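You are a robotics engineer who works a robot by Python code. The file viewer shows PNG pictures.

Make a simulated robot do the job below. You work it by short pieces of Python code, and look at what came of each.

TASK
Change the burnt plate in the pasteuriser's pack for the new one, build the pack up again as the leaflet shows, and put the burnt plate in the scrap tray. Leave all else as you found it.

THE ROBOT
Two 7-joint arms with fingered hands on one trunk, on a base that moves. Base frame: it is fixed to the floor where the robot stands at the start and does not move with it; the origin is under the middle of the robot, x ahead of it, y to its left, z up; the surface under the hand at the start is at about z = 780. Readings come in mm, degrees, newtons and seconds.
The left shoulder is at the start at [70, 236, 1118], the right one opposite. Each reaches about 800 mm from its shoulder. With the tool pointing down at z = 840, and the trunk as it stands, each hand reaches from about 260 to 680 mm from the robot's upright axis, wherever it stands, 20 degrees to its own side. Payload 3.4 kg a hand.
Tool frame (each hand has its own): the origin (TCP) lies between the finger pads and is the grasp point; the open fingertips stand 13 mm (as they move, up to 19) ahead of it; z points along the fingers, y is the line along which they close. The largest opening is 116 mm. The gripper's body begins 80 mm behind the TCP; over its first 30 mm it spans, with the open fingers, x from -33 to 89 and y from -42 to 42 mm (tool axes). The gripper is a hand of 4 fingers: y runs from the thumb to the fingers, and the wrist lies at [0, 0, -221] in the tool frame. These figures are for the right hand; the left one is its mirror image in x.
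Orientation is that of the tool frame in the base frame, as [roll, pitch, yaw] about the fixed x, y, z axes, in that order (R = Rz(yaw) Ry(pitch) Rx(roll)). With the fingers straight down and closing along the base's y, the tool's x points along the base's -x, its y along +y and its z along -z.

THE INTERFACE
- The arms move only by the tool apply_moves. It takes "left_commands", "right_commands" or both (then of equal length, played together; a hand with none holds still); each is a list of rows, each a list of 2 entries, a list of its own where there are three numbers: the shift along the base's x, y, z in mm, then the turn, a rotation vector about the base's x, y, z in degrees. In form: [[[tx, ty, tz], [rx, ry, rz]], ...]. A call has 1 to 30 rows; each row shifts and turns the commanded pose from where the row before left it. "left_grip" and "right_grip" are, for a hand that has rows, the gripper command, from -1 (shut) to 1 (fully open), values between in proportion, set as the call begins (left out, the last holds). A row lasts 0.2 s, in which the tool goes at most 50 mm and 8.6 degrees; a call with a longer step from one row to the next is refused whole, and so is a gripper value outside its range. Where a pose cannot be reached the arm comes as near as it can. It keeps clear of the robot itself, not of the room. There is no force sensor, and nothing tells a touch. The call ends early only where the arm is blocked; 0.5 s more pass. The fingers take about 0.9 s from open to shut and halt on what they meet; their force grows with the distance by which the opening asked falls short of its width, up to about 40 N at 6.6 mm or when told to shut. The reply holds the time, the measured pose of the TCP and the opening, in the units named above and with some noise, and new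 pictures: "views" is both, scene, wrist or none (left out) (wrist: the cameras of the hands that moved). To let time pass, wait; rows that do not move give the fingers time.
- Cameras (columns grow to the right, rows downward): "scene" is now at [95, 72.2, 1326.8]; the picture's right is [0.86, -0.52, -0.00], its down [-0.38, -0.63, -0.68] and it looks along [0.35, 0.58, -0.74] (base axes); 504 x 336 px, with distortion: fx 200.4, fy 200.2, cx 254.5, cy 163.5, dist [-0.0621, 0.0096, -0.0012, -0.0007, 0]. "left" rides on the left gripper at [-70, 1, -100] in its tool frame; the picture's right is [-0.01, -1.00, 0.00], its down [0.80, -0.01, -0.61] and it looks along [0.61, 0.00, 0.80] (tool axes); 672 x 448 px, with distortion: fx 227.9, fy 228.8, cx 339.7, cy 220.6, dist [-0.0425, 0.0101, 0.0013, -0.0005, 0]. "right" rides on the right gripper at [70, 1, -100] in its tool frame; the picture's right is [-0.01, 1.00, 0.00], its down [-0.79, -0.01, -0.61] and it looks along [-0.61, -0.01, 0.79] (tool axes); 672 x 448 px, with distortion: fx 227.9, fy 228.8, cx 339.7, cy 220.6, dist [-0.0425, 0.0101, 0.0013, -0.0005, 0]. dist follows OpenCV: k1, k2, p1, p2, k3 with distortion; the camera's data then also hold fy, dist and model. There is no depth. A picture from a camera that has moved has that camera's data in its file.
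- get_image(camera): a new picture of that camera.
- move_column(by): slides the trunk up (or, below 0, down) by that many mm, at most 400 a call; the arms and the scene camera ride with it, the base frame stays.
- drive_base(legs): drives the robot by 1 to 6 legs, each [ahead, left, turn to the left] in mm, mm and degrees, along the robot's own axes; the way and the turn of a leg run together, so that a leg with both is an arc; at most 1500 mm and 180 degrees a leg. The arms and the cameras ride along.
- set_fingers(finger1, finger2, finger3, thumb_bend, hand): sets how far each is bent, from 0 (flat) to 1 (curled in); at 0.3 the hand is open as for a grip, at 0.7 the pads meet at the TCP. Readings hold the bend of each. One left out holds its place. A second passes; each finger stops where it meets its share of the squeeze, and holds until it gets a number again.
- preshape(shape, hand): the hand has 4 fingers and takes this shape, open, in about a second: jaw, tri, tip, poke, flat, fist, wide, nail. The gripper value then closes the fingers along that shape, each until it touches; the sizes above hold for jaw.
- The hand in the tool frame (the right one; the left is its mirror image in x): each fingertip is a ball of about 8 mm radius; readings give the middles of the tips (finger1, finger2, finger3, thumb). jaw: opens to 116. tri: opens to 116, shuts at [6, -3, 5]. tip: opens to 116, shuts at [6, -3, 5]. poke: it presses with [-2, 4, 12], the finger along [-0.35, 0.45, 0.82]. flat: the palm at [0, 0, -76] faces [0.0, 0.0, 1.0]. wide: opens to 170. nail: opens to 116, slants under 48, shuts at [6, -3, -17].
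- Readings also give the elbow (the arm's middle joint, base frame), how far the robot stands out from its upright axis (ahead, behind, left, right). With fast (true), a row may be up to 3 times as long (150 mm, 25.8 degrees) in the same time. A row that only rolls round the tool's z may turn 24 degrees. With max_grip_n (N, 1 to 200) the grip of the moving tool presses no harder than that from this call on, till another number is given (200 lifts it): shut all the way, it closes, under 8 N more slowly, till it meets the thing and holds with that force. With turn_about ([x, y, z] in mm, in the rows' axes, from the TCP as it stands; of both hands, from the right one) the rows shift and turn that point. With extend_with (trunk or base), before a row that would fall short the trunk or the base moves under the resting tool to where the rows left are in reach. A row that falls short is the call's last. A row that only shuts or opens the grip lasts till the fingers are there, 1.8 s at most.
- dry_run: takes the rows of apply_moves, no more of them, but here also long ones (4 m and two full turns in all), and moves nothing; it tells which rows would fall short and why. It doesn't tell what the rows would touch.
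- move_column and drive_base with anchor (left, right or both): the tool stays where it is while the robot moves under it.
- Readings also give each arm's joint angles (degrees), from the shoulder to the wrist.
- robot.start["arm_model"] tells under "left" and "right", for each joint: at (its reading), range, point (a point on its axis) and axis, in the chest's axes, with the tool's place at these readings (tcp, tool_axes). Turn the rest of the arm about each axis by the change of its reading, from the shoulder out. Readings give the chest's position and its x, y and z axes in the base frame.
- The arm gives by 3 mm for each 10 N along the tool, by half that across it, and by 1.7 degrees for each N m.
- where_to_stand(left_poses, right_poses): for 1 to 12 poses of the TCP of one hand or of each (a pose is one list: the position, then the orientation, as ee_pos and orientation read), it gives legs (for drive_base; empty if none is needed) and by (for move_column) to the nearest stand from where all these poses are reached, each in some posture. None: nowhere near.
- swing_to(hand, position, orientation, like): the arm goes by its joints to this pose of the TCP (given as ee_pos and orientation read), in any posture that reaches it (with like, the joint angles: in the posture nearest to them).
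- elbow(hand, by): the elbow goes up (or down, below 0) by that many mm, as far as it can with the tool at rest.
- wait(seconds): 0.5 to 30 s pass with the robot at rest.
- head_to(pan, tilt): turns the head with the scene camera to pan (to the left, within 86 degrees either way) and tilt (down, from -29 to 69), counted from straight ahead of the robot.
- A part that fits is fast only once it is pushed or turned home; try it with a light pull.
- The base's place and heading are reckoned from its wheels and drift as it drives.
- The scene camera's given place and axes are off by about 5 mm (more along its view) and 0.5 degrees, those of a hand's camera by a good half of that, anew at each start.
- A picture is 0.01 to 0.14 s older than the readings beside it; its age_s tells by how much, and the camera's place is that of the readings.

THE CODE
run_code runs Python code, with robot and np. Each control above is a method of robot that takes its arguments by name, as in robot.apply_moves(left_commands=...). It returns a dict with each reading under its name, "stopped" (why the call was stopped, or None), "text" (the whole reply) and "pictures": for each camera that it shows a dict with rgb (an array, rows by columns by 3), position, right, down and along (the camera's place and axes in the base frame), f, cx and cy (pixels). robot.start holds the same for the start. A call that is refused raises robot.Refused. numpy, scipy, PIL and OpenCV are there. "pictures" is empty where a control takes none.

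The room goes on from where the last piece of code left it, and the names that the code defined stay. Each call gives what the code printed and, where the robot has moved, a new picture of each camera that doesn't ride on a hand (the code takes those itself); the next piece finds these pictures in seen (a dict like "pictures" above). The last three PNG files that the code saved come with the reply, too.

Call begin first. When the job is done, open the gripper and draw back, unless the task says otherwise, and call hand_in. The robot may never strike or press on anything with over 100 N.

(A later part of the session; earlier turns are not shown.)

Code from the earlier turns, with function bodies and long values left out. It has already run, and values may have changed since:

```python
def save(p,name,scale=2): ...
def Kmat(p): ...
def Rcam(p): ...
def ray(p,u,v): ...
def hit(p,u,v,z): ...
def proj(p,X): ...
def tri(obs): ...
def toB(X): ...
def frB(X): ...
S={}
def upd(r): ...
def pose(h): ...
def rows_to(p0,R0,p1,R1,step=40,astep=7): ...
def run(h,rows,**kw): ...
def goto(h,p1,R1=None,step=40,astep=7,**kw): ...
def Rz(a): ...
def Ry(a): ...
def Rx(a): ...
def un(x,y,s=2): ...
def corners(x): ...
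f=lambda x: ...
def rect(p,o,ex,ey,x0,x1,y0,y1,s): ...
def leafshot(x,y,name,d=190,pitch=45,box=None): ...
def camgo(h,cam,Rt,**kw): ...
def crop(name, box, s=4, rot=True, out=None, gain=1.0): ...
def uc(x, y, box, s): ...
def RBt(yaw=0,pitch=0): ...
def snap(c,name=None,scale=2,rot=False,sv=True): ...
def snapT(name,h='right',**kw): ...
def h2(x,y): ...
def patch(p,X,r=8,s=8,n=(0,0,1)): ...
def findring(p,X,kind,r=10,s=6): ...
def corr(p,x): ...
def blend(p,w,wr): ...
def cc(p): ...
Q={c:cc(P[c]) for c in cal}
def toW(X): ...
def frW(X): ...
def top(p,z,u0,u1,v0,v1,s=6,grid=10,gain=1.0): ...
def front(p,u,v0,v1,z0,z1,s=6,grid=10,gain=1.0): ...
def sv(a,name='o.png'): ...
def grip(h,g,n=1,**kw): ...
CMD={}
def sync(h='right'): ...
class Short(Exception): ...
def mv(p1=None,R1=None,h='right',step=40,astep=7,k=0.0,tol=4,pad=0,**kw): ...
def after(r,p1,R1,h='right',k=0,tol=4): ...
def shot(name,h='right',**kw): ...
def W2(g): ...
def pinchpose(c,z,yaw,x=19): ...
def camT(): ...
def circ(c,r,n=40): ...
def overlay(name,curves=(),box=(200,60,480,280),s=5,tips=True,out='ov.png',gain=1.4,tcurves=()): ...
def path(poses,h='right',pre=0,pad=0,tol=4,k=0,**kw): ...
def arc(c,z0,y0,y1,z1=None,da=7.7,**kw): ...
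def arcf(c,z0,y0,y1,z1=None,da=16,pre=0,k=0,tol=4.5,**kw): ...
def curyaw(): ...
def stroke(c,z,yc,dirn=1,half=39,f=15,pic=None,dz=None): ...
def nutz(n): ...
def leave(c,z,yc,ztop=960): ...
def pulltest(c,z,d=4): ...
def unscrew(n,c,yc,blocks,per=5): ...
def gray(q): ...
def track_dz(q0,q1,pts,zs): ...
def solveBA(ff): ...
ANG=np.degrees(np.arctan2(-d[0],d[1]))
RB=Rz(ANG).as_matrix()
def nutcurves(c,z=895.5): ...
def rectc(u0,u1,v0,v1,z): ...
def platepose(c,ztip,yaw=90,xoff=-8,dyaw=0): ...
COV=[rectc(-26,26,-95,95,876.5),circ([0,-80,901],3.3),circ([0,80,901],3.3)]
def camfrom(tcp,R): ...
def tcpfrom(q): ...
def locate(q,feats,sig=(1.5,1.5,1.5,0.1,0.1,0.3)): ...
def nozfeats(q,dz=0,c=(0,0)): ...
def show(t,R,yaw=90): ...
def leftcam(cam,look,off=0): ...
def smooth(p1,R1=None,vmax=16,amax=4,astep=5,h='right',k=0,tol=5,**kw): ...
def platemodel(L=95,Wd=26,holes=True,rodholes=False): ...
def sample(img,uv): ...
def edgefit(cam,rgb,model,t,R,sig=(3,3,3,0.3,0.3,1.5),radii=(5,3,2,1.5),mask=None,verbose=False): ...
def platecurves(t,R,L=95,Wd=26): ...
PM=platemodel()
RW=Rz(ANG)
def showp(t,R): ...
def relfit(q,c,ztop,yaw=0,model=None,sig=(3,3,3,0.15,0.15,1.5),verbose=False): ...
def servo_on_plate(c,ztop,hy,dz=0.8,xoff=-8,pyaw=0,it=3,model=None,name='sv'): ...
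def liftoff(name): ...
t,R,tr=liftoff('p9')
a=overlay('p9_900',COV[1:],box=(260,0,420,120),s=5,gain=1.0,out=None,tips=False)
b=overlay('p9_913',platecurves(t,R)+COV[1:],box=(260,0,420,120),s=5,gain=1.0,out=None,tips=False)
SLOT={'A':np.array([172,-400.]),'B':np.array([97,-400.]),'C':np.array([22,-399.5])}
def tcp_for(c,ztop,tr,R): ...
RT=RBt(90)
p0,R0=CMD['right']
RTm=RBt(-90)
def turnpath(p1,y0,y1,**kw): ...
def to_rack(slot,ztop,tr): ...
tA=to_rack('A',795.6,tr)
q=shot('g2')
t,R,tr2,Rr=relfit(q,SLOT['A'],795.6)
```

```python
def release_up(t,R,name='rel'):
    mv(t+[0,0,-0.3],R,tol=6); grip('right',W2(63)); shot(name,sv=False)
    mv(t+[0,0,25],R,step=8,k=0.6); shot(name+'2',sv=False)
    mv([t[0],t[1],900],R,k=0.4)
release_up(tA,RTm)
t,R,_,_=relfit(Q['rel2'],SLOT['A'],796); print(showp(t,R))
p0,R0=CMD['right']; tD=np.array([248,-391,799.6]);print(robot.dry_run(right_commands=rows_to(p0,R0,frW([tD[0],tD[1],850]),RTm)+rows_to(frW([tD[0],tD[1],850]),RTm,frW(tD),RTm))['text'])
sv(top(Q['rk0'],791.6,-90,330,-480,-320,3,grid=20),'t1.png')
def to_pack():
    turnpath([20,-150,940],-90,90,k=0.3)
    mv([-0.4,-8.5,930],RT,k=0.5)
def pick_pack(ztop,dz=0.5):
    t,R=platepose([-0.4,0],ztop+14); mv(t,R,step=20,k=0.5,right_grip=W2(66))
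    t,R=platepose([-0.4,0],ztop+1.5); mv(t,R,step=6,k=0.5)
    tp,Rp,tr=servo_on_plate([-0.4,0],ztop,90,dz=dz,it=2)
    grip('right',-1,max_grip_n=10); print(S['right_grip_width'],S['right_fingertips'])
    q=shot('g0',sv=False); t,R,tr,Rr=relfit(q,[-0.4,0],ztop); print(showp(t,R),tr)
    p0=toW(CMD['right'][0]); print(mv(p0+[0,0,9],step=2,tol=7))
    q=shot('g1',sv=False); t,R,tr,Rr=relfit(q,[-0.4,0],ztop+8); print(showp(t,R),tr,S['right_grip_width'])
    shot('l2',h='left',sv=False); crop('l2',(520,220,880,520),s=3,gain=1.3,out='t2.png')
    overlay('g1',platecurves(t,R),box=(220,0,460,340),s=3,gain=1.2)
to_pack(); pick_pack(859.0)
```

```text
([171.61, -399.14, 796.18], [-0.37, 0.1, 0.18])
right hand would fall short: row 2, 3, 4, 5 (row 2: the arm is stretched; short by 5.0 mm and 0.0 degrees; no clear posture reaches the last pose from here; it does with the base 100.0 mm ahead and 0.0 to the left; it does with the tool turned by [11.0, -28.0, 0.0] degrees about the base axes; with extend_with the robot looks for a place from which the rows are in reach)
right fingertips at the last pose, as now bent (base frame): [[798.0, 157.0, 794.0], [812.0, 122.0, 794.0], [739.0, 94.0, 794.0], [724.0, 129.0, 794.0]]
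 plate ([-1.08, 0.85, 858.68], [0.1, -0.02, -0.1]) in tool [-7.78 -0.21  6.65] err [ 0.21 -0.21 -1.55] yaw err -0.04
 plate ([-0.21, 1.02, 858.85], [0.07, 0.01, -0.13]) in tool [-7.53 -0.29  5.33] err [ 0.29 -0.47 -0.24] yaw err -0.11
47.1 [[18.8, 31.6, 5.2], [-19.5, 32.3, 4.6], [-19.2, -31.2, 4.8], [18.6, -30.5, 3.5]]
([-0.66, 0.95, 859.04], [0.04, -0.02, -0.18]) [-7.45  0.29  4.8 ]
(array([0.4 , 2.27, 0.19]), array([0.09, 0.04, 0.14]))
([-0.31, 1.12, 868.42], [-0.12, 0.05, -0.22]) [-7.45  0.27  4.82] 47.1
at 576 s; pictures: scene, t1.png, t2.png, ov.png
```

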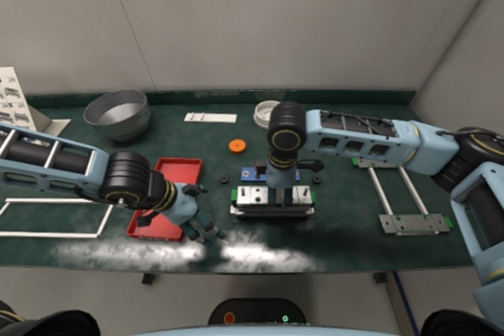

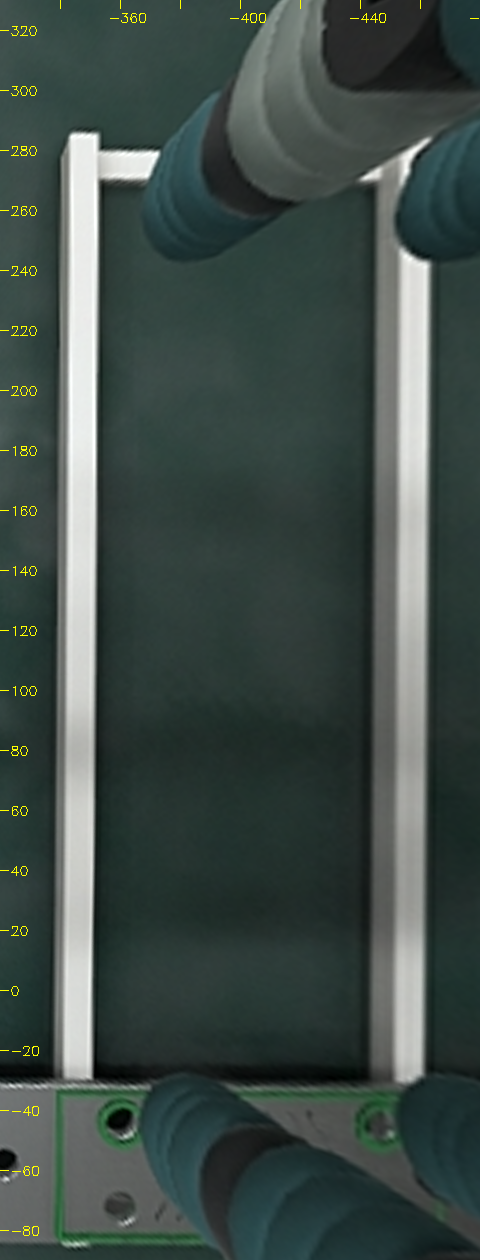

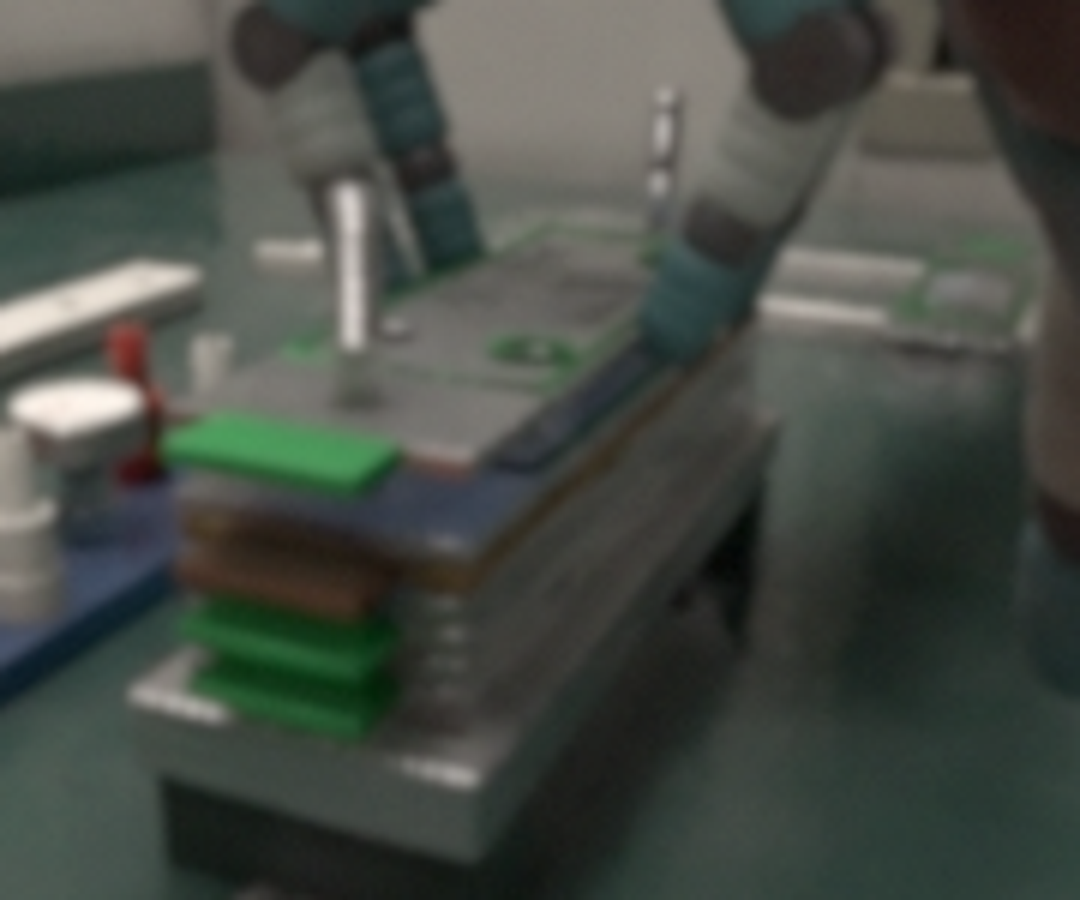

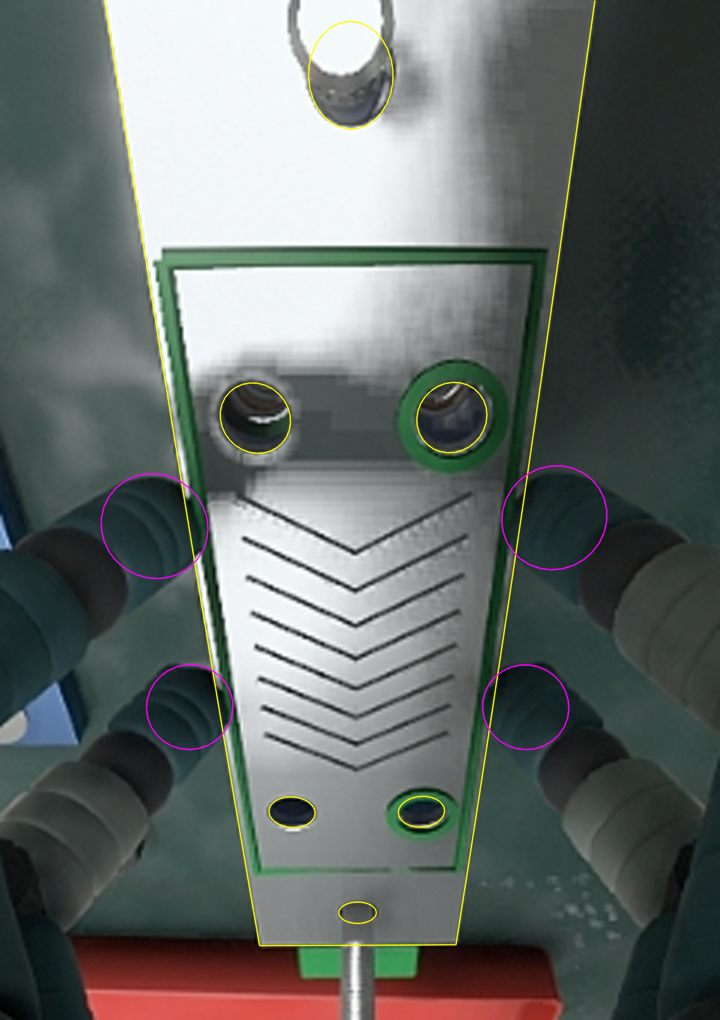

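```python
t,R,tr=liftoff('p8')
SLOT['A']=np.array([171.5,-400.3])
def settle(t,R,yaw,dzs=(2.5,1,-0.5,-2)):
    for dz in dzs:
        mv(t+[0,0,dz],R,tol=6); print(dz,show(*sync(),yaw=yaw))
tA=to_rack('A',801.0,tr); settle(tA,RTm,-90)
q=shot('g2'); t,R,tr2,Rr=relfit(q,SLOT['A'],801); print(showp(t,R),tr2)
```

```text
(array([ 0.26,  1.36, -0.6 ]), array([ 0.09, -0.06,  0.14]))
(array([-0.39,  2.47, -0.3 ]), array([ 0.09, -0.06,  0.14]))
([-0.72, 0.81, 907.69], [-0.2, -0.59, -0.28]) [-7.13  0.37  4.83] 47.1
(array([-0.94,  0.56,  0.74]), array([ 0.2 ,  0.4 , -0.15]))
(array([-0.83, -0.42, -0.12]), array([-0.1 , -0.1 , -0.15])) [77.6, 50.1, -84.0, 54.4, 85.5, -82.2, 4.2]
2.5 ([170.96, -392.15, 808.77], [0.07, -0.08, 0.22])
1 ([171.11, -392.88, 806.34], [0.07, -0.06, 0.17])
-0.5 ([171.56, -393.24, 806.45], [0.05, -0.03, 0.22])
-2 ([172.28, -392.84, 805.47], [-0.02, -0.02, 0.22])
([172.5, -400.08, 800.79], [-0.37, 0.12, 0.29]) [-7.27  0.01  4.72]
at 597 s; pictures: scene, g2.png
```

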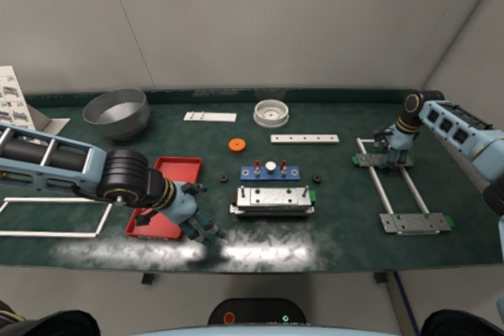

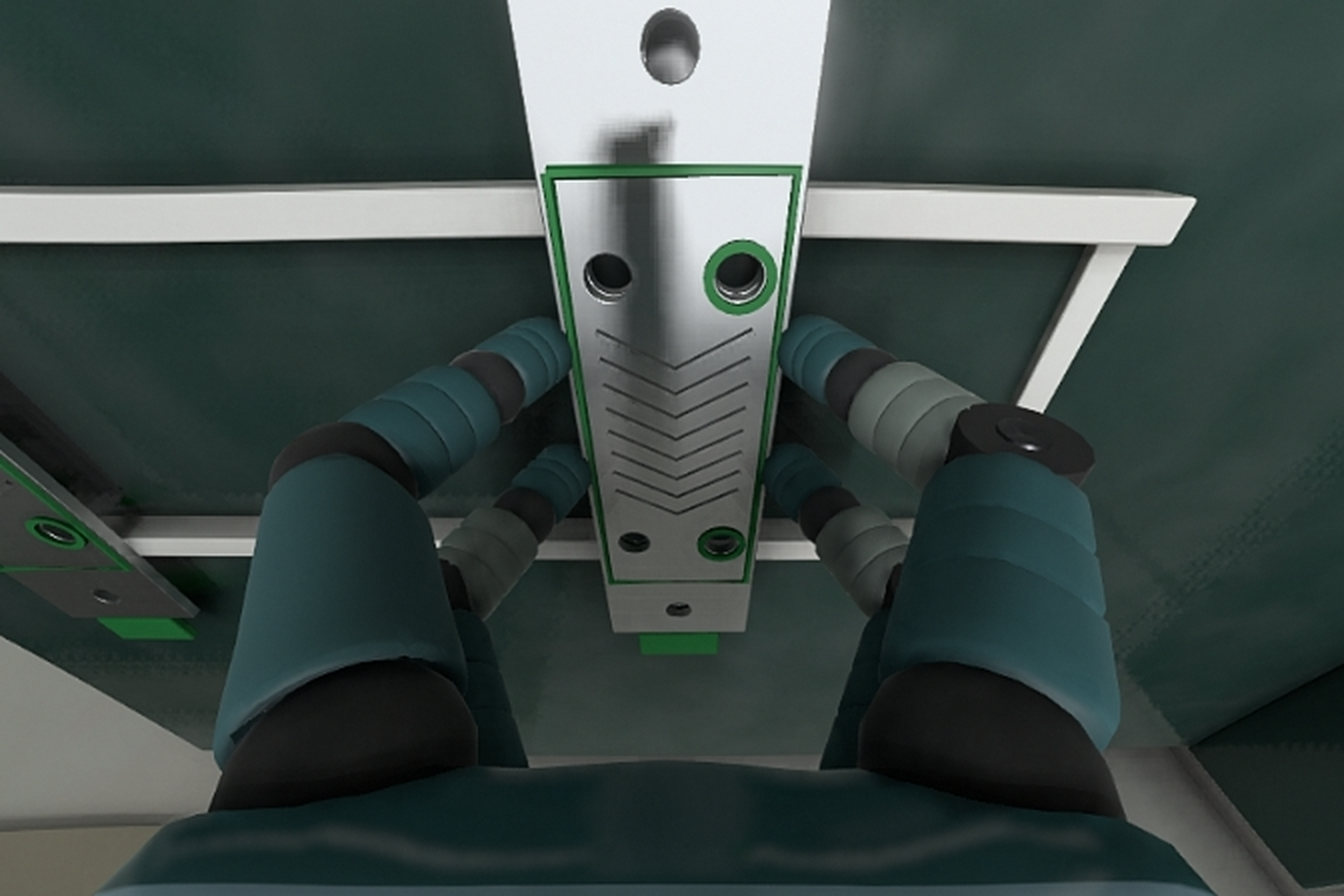

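```python
release_up(tA+[0,0,-0.7],RTm)
t,R,_,_=relfit(Q['rel2'],SLOT['A'],801); print(showp(t,R))
to_pack(); pick_pack(854.2,dz=0.2)
```

```text
([171.28, -400.14, 800.69], [-0.45, 0.16, 0.21])
 plate ([0.36, 0.4, 853.69], [0.25, -0.06, -0.12]) in tool [-8.14 -0.01  6.74] err [ 0.01  0.15 -1.94] yaw err -0.24
 plate ([-0.17, 0.27, 853.5], [0.15, -0.01, -0.09]) in tool [-7.87 -0.07  5.32] err [ 0.07 -0.13 -0.52] yaw err -0.16
 plate ([-0.21, 0.15, 853.55], [0.14, -0.02, -0.09]) in tool [-7.78 -0.09  5.02] err [ 0.09 -0.22 -0.22] yaw err -0.15
47.4 [[18.9, 31.8, 4.7], [-19.0, 31.6, 3.8], [-19.0, -30.8, 4.5], [17.7, -31.3, 3.5]]
([-0.79, -0.08, 854.08], [0.24, -0.06, -0.24]) [-8.4   0.25  4.21]
(array([-0.29,  0.54, -0.13]), array([-0.05, -0.01,  0.32]))
([-0.77, -0.36, 863.01], [-0.02, -0.01, -0.25]) [-8.37  0.28  4.27] 47.4
at 617 s; pictures: scene, t2.png, ov.png
```

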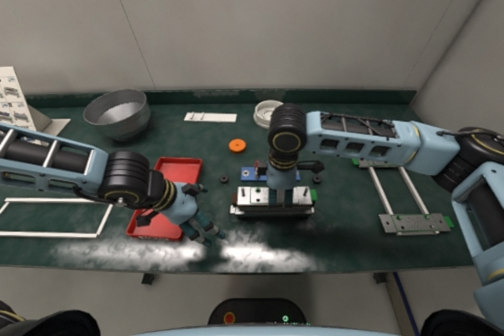

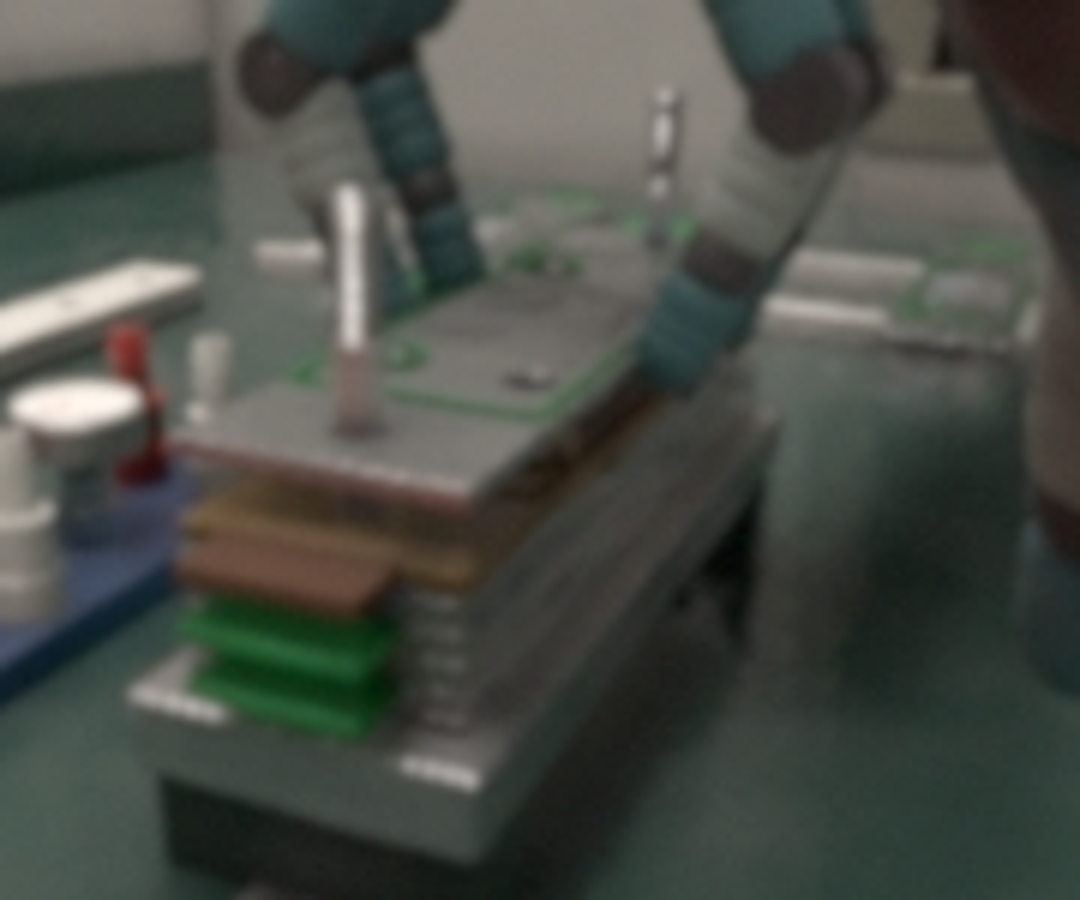

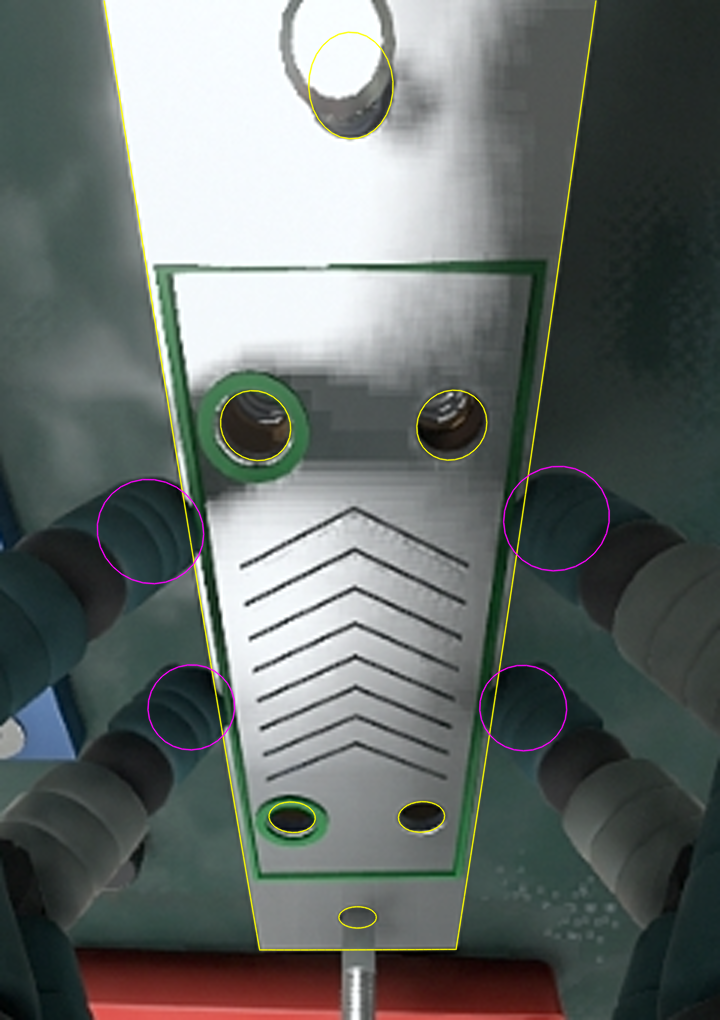

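```python
t,R,tr=liftoff('p7')
SLOT['B']=np.array([93.,-400.5]); SLOT['C']=np.array([19.,-400.])
def release_up(t,R,name='rel',w=55):
    mv(t+[0,0,-0.3],R,tol=6); grip('right',W2(w)); shot(name,sv=False); print(S['right_grip_width'])
    mv(t+[0,0,25],R,step=8,k=0.6); shot(name+'2',sv=False)
    mv([t[0],t[1],900],R,k=0.4)
tB=to_rack('B',795.9,tr); settle(tB,RTm,-90)
q=shot('g2',sv=False); t,R,tr2,Rr=relfit(q,SLOT['B'],795.9); print(showp(t,R),tr2)
assert abs(toW(t)[2]-795.9)<1.3
release_up(tB+[0,0,-0.5],RTm); overlay('rel',box=(120,0,560,340),s=3,gain=1.2,out='t1.png')
t,R,_,_=relfit(Q['rel2'],SLOT['B'],795.9); print(showp(t,R))
to_pack(); shot('pk1')
```

```text
(array([ 0.57,  0.54, -1.8 ]), array([-0.05, -0.01,  0.32]))
(array([-0.16,  0.6 , -1.1 ]), array([-0.05, -0.01,  0.32]))
([-0.31, 0.28, 907.18], [-0.07, -0.01, -0.31]) [-8.45  0.28  4.51] 47.4
(array([ 0.76, -0.47,  0.39]), array([-0.1 ,  0.3 , -0.15]))
(array([-0.25,  0.96, -1.17]), array([-0.1 ,  0.  , -0.05])) [73.2, 68.2, -84.5, 82.5, 85.1, -79.0, 14.4]
2.5 ([93.02, -391.14, 802.61], [-0.07, 0.0, 0.0])
1 ([93.88, -391.03, 800.57], [-0.08, -0.01, -0.02])
-0.5 ([93.88, -391.31, 799.91], [-0.0, 0.03, -0.05])
-2 ([93.85, -391.15, 799.73], [-0.03, 0.0, -0.06])
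([94.07, -399.41, 795.44], [-0.21, 0.03, -0.18]) [-8.43  0.24  4.27]
54.5
([94.52, -400.7, 795.53], [-0.36, 0.1, -0.29])
at 650 s; pictures: scene, t1.png, pk1.png
```

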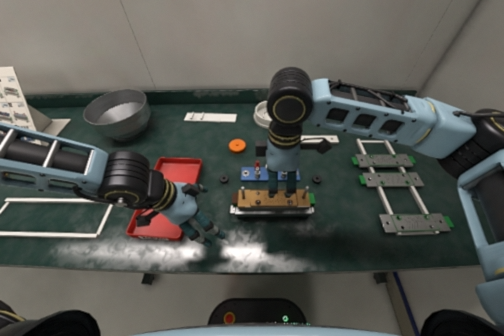

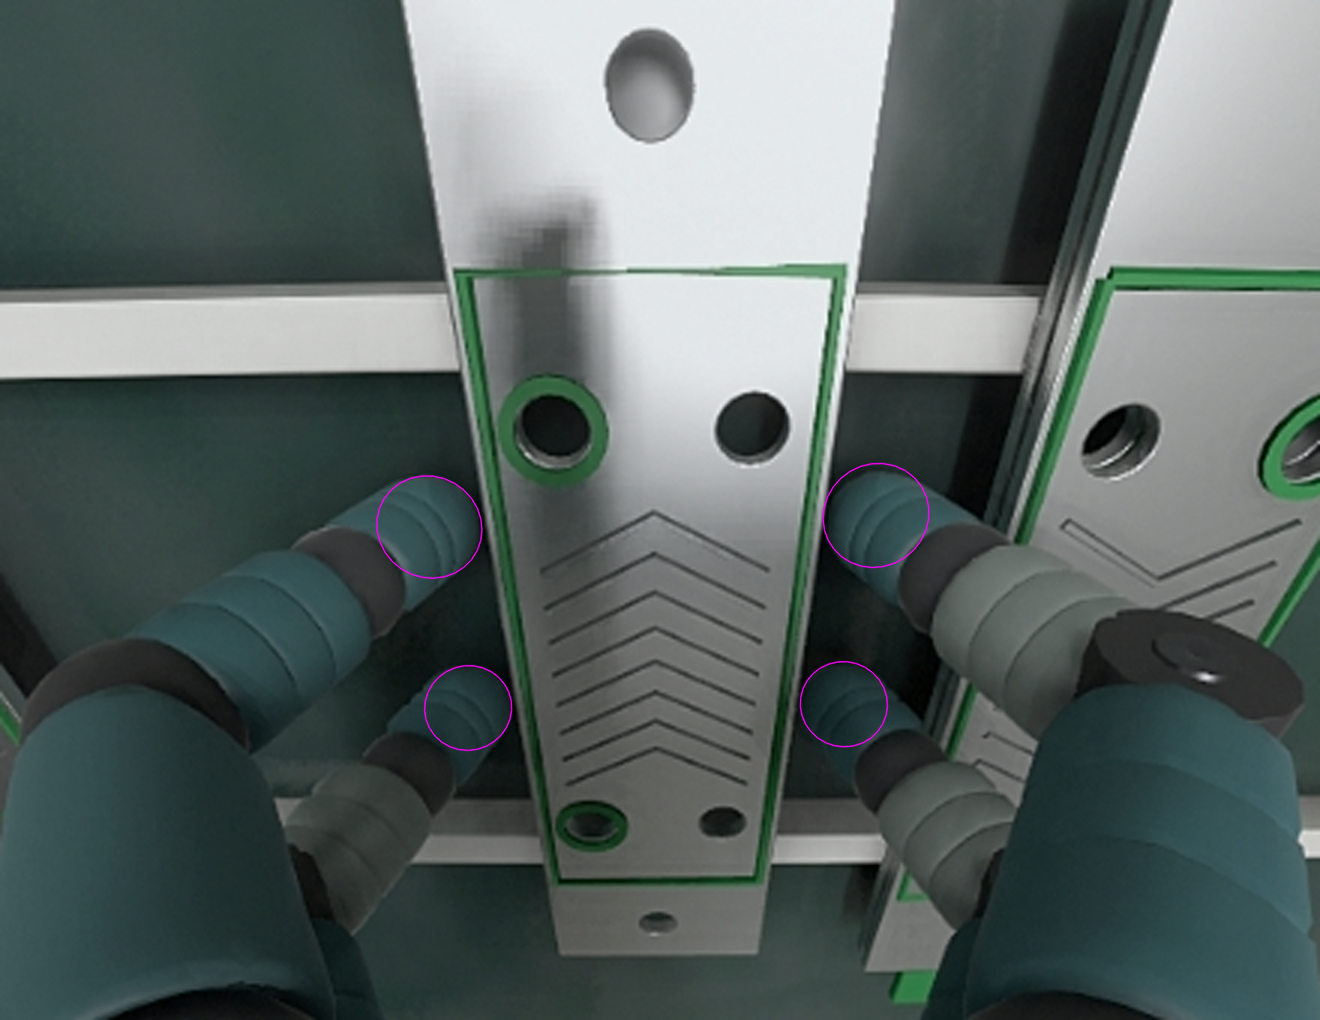

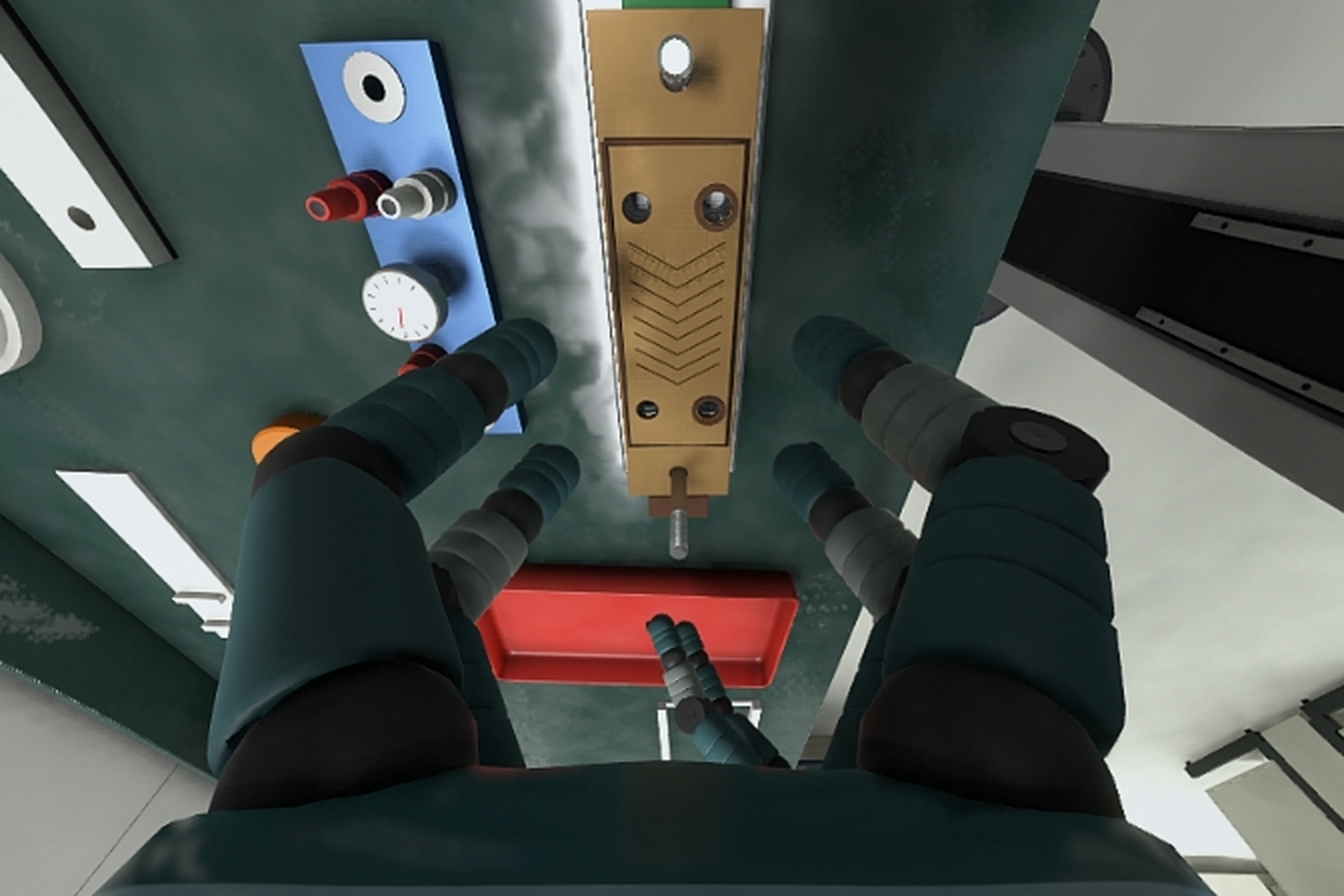

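```python
pick_pack(849.0,dz=0.2)
```

```text
plate ([0.21, 1.53, 846.25], [1.44, -0.54, 0.21]) in tool [-9.6  -1.84  7.68] err [ 1.82  1.62 -2.88] yaw err 0.42
 plate ([-0.18, 1.09, 846.47], [1.44, -0.55, 0.19]) in tool [-7.93 -0.74  4.81] err [ 0.74 -0.07 -0.02] yaw err 0.36
 plate ([-0.22, 0.67, 848.15], [0.13, -0.04, -0.11]) in tool [-7.6   0.53  2.24] err [-0.53 -0.41  2.55] yaw err 0.49
47.1 [[18.3, 31.4, 5.2], [-18.6, 32.4, 3.6], [-18.8, -31.4, 3.7], [18.6, -30.0, 3.9]]
([-0.08, 0.66, 848.41], [0.01, -0.01, -0.19]) [-7.18  0.59  2.42]
(array([-0.61,  0.23,  0.31]), array([-0.07, -0.34,  0.02]))
([-0.55, -0.45, 858.82], [-0.18, 0.06, -0.11]) [-7.21  0.53  2.43] 46.8
at 656 s; pictures: scene, t2.png, ov.png
```

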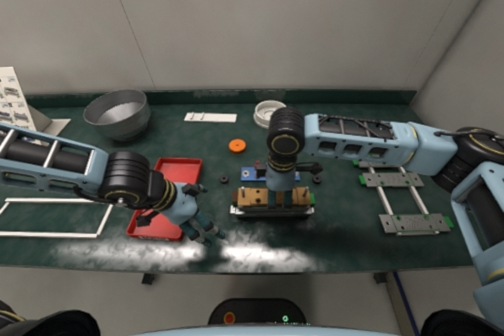

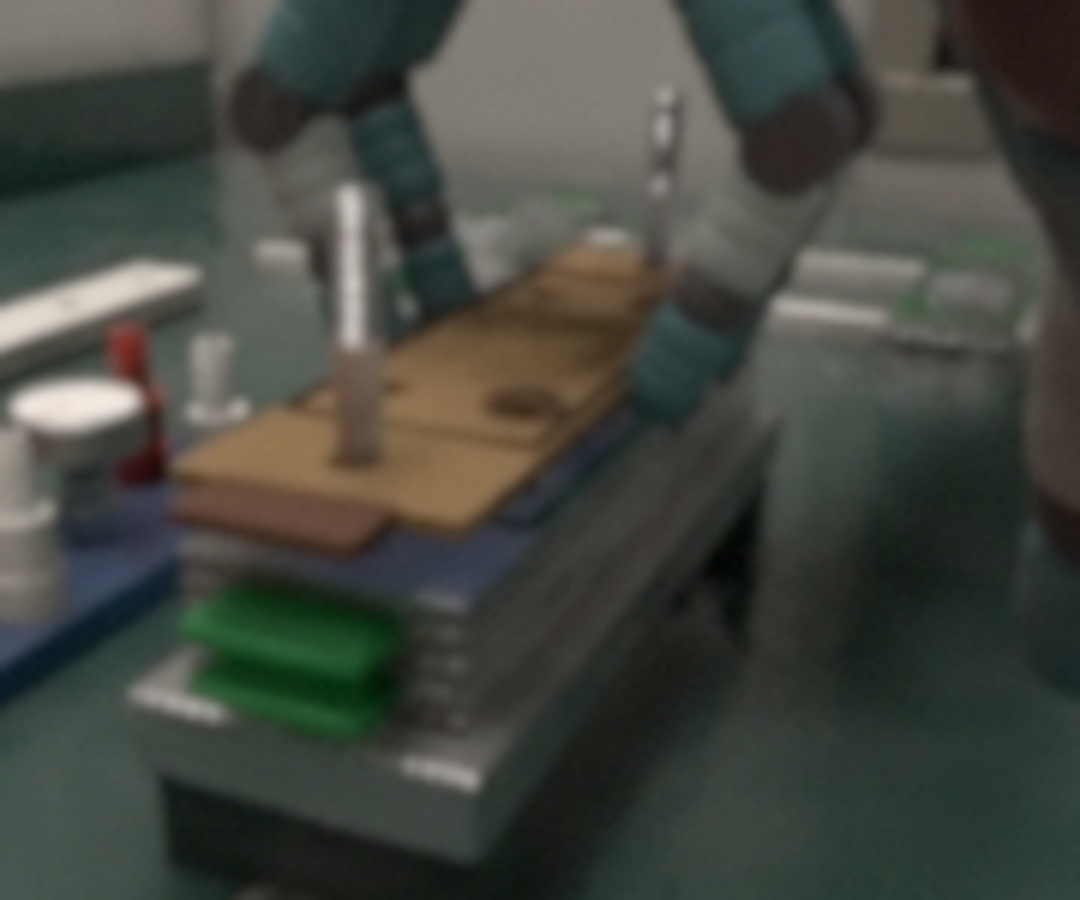

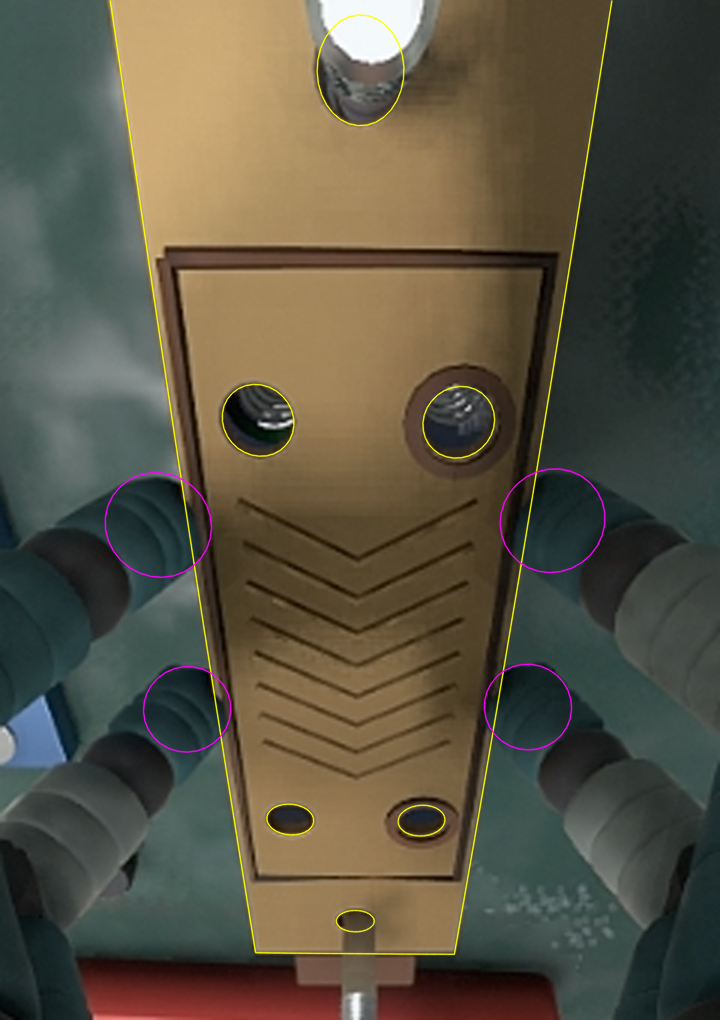

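```python
def edgescore(cam,rgb,model,t,R):
    img=np.sqrt(rgb.astype(np.float32)/255); pts,nrm,grp=model
    uv=proj(cam,t+R.apply(pts)); tuv=proj(cam,t+R.apply(pts+0.2*np.cross(nrm,[0,0,1.])))-uv; tuv/=np.linalg.norm(tuv,axis=1,keepdims=True); n2=np.stack([tuv[:,1],-tuv[:,0]],1)
    ok=(uv[:,0]>3)&(uv[:,0]<668)&(uv[:,1]>2)&(uv[:,1]<445)
    g=np.linalg.norm(sample(img,uv+0.6*n2)-sample(img,uv-0.6*n2),axis=-1)
    return np.minimum(g[ok],0.2).mean()
def relfit(q,c,ztop,yaw=0,model=None,sig=(3,3,3,0.1,0.1,1.5),verbose=False):
    model=model or PM; best=None
    for du,dz,radii in[(0,0,(5,3,2,1.5)),(0,0,(2.5,2,1.5)),(1.2,0,(2.5,2,1.5)),(-1.2,0,(2.5,2,1.5)),(0,1.5,(3,2,1.5)),(0,-1.5,(3,2,1.5))]:
        t,R=edgefit(q,q['rgb'],model,frW([c[0]+du,c[1],ztop+dz]),Rz(ANG+yaw),sig=sig,radii=radii)
        tilt=np.linalg.norm(R.as_rotvec(degrees=True)[:2])
        sc=edgescore(q,q['rgb'],model,t,R)-0.02*tilt
        if best is None or sc>best[0]: best=(sc,t,R)
    _,t,R=best
    tt_,Rt=tcpfrom(q); return t,R,Rt.inv().apply(t-tt_),Rt.inv()*R
t,R,tr=liftoff('pb')
SLOT['C']=np.array([19.5,-400.])
tC=to_rack('C',795.7,tr); overlay(shot('g2',sv=False) and 'g2',box=(120,0,560,340),s=3,gain=1.2,out='t1.png')
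```

```text
(array([-0.3 ,  0.76,  0.2 ]), array([-0.07, -0.34,  0.02]))
(array([-1.11,  1.17, -0.3 ]), array([-0.07, -0.34,  0.02]))
([-1.21, 0.65, 910.6], [-0.27, 0.08, -0.03]) [-7.21  0.55  2.57] 46.8
(array([-0.  , -0.88, -0.66]), array([ 0.4 ,  0.3 , -0.05]))
(array([ 0.11, -0.28, -1.32]), array([-0.1 ,  0.1 , -0.15])) [67.3, 83.1, -81.9, 101.9, 84.1, -76.4, 19.2]
at 674 s; pictures: scene, t1.png
```

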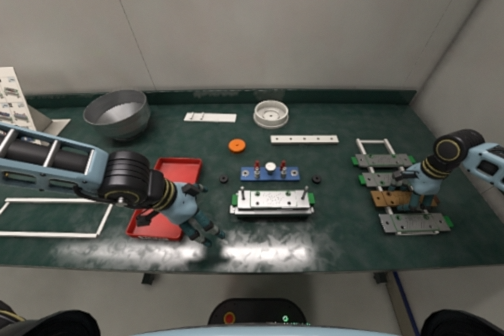

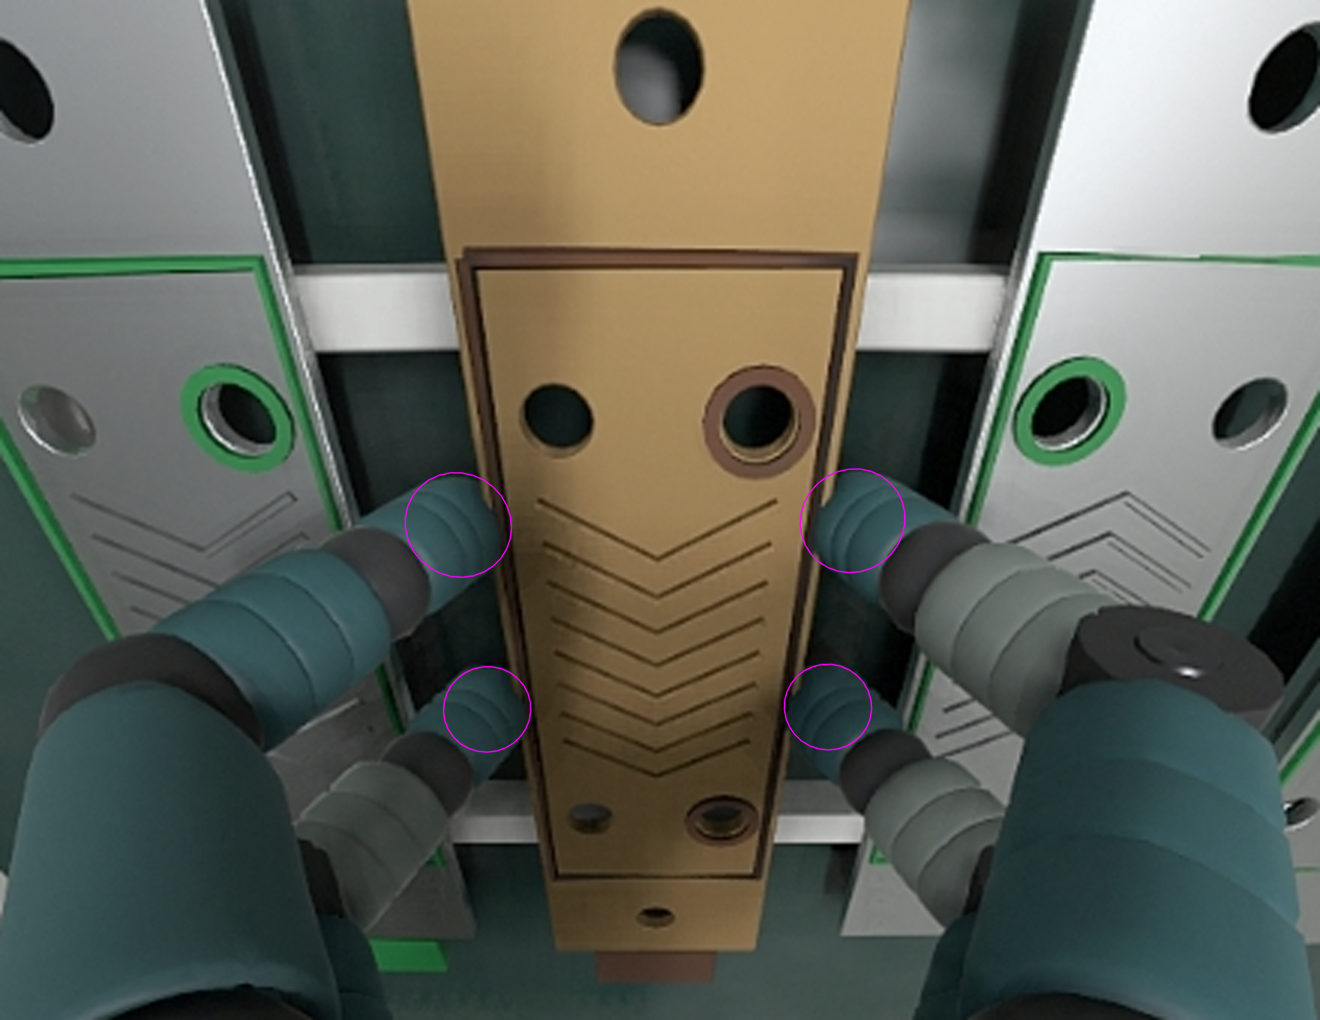

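```python
settle(tC,RTm,-90,dzs=(2,0.5,-1,-2))
q=shot('g2',sv=False); t,R,tr2,Rr=relfit(q,SLOT['C'],795.7); print(showp(t,R),tr2)
assert abs(toW(t)[2]-795.7)<1.3
mv(tC+[0,0,-0.5],RTm,tol=6); grip('right',W2(55)); mv(tC+[0,0,30],RTm,step=8,k=0.6)
shot('rel2',sv=False); t,R,_,_=relfit(Q['rel2'],SLOT['C'],795.7); print(showp(t,R)); SLOT['C']=toW(t)[:2]
PM2=platemodel(rodholes=True); 
def pick_rack(c,ztop,dz=-0.5,w=55):
    t,R=platepose(c,ztop+22,-90); mv(t,R,step=25,k=0.6,right_grip=W2(w))
    q=shot('sv',sv=False); tp,Rp,tr,_=relfit(q,c,ztop); print('seen',showp(tp,Rp),tr)
    Rt=tcpfrom(q)[1]; err=Rt.apply(tr-[-8,0,4.6+22]); ey=(Rp*Rt.inv()*RBt(-90)*RW.inv()).as_rotvec(degrees=True)[2]
    p0,R0=CMD['right']; print(' corr',RB.T@err,ey)
    assert np.abs(err).max()<4 and abs(ey)<2
    mv(toW(p0+err)+[0,0,-22+dz+1],Rz(ey)*R0,step=6)
    servo_on_plate(toW(tp)[:2],ztop,-90,dz=dz,it=2)
    return toW(tp)[:2]
cN=pick_rack([-55.3,-399.8],795.7)
overlay('sv',box=(120,0,560,340),s=3,gain=1.2,out='t1.png')
```

```text
2 ([19.1, -392.72, 801.15], [-0.12, 0.01, -0.07])
0.5 ([18.91, -392.27, 799.89], [-0.07, -0.12, -0.04])
-1 ([18.55, -392.65, 797.9], [-0.12, 0.0, -0.1])
-2 ([18.77, -392.26, 797.86], [-0.18, -0.01, -0.1])
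([19.34, -399.36, 795.5], [-0.06, 0.02, -0.82]) [-7.19  0.46  2.31]
([19.7, -399.29, 796.47], [-0.02, 0.01, -0.81])
seen ([-55.08, -399.88, 794.61], [-0.32, 0.12, -0.48]) [-10.05  -0.52  26.63]
 corr [-0.52 -2.04 -0.04] -0.5548820510918498
 plate ([-55.71, -398.72, 796.15], [-0.0, 0.0, -0.37]) in tool [-6.75  0.1   3.51] err [0.11 1.25 0.6 ] yaw err -0.87
 plate ([-56.08, -400.03, 796.62], [-0.03, 0.0, -0.44]) in tool [-7.94  0.44  3.52] err [0.44 0.05 0.58] yaw err -1.39
 plate ([-55.18, -398.57, 796.76], [-0.03, 0.01, -0.59]) in tool [-8.02 -0.75  5.15] err [-0.75  0.01 -1.05] yaw err -2.94
at 683 s; pictures: scene, t1.png
```

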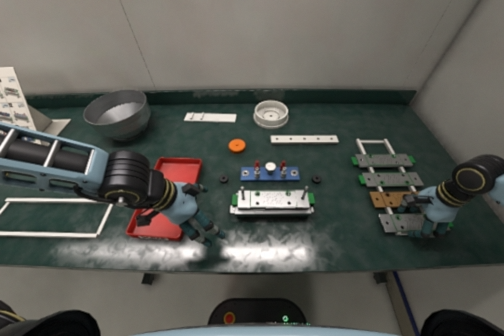

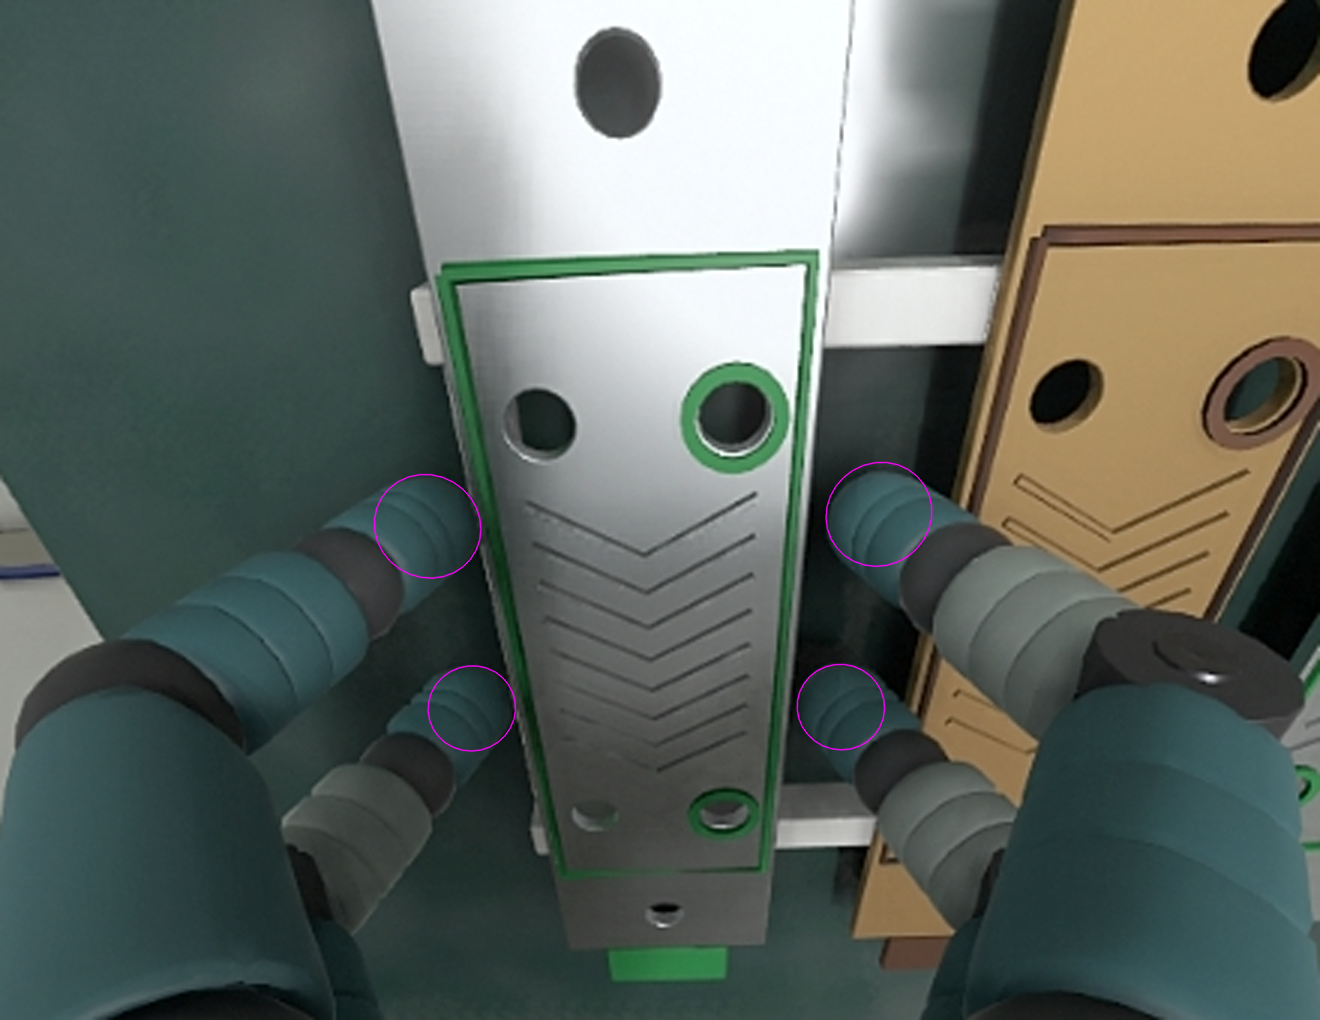

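```python
def yawerr(Rp,Rt,hy): return (Rp*RW.inv()*RBt(hy)*Rt.inv()).as_rotvec(degrees=True)[2]
def servo_on_plate(c,ztop,hy,dz=0.8,xoff=-8,pyaw=0,it=3,model=None,name='sv'):
    want=np.array([xoff,0,4.6+dz])
    for i in range(it+1):
        q=shot(name,sv=False); t,R,tr,Rr=relfit(q,c,ztop,pyaw,model)
        Rt=tcpfrom(q)[1]; err=Rt.apply(tr-want); ey=yawerr(R,Rt,hy)
        print(' plate',showp(t,R),'in tool',tr,'err',RB.T@err,'yaw err',round(ey,2))
        if i==it or (np.abs(RB.T@err)<[0.7,1.0,0.7]).all() and abs(ey)<0.35: break
        p0,R0=CMD['right']; mv(toW(p0+0.8*err),Rz(0.9*ey)*R0)
    return t,R,tr
def pick_rack(c,ztop,dz=-0.5,w=55):
    t,R=platepose(c,ztop+22,-90); mv(t,R,step=25,k=0.6,right_grip=W2(w))
    q=shot('sv',sv=False); tp,Rp,tr,_=relfit(q,c,ztop); print('seen',showp(tp,Rp),tr)
    Rt=tcpfrom(q)[1]; err=Rt.apply(tr-[-8,0,4.6+22]); ey=yawerr(Rp,Rt,-90)
    p0,R0=CMD['right']; print(' corr',RB.T@err,ey)
    assert np.abs(err).max()<4 and abs(ey)<2
    mv(toW(p0+err)+[0,0,-22+dz+1],Rz(ey)*R0,step=6)
    servo_on_plate(toW(tp)[:2],ztop,-90,dz=dz,it=2)
    return toW(tp)[:2]
def grip_lift(c,ztop,h=25):
    grip('right',-1,max_grip_n=10); print(S['right_grip_width'],S['right_fingertips'])
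    p0=toW(CMD['right'][0]); mv(p0+[0,0,8],step=2,tol=7); mv(p0+[0,0,h],step=6,k=0.4)
    q=shot('g1',sv=False); z=toW(tcpfrom(q)[0])[2]-4.2; t,R,tr,Rr=relfit(q,c,z); print(showp(t,R),tr,S['right_grip_width'])
    overlay('g1',platecurves(t,R),box=(120,0,560,340),s=3,gain=1.2); return tr
servo_on_plate(cN,795.7,-90,dz=-0.5,it=3)
tr=grip_lift(cN,795.7)
```

```text
plate ([-55.17, -398.57, 796.78], [-0.03, 0.01, -0.6]) in tool [-8.02 -0.74  5.13] err [-0.74  0.01 -1.03] yaw err 1.75
 plate ([-54.71, -399.89, 796.94], [-0.01, 0.01, -0.53]) in tool [-8.03 -0.55  4.5 ] err [-0.55 -0.02 -0.4 ] yaw err 0.39
 plate ([-54.98, -399.25, 795.99], [0.0, 0.0, -0.35]) in tool [-8.28  0.29  3.64] err [ 0.29 -0.28  0.46] yaw err -0.04
47.7 [[19.5, 31.6, 3.9], [-18.7, 31.7, 3.4], [-19.3, -31.0, 3.6], [17.8, -30.8, 3.9]]
([-56.7, -399.84, 822.4], [-0.18, 0.07, -0.34]) [-8.71  0.22  4.14] 47.5
at 687 s; pictures: scene, ov.png
```

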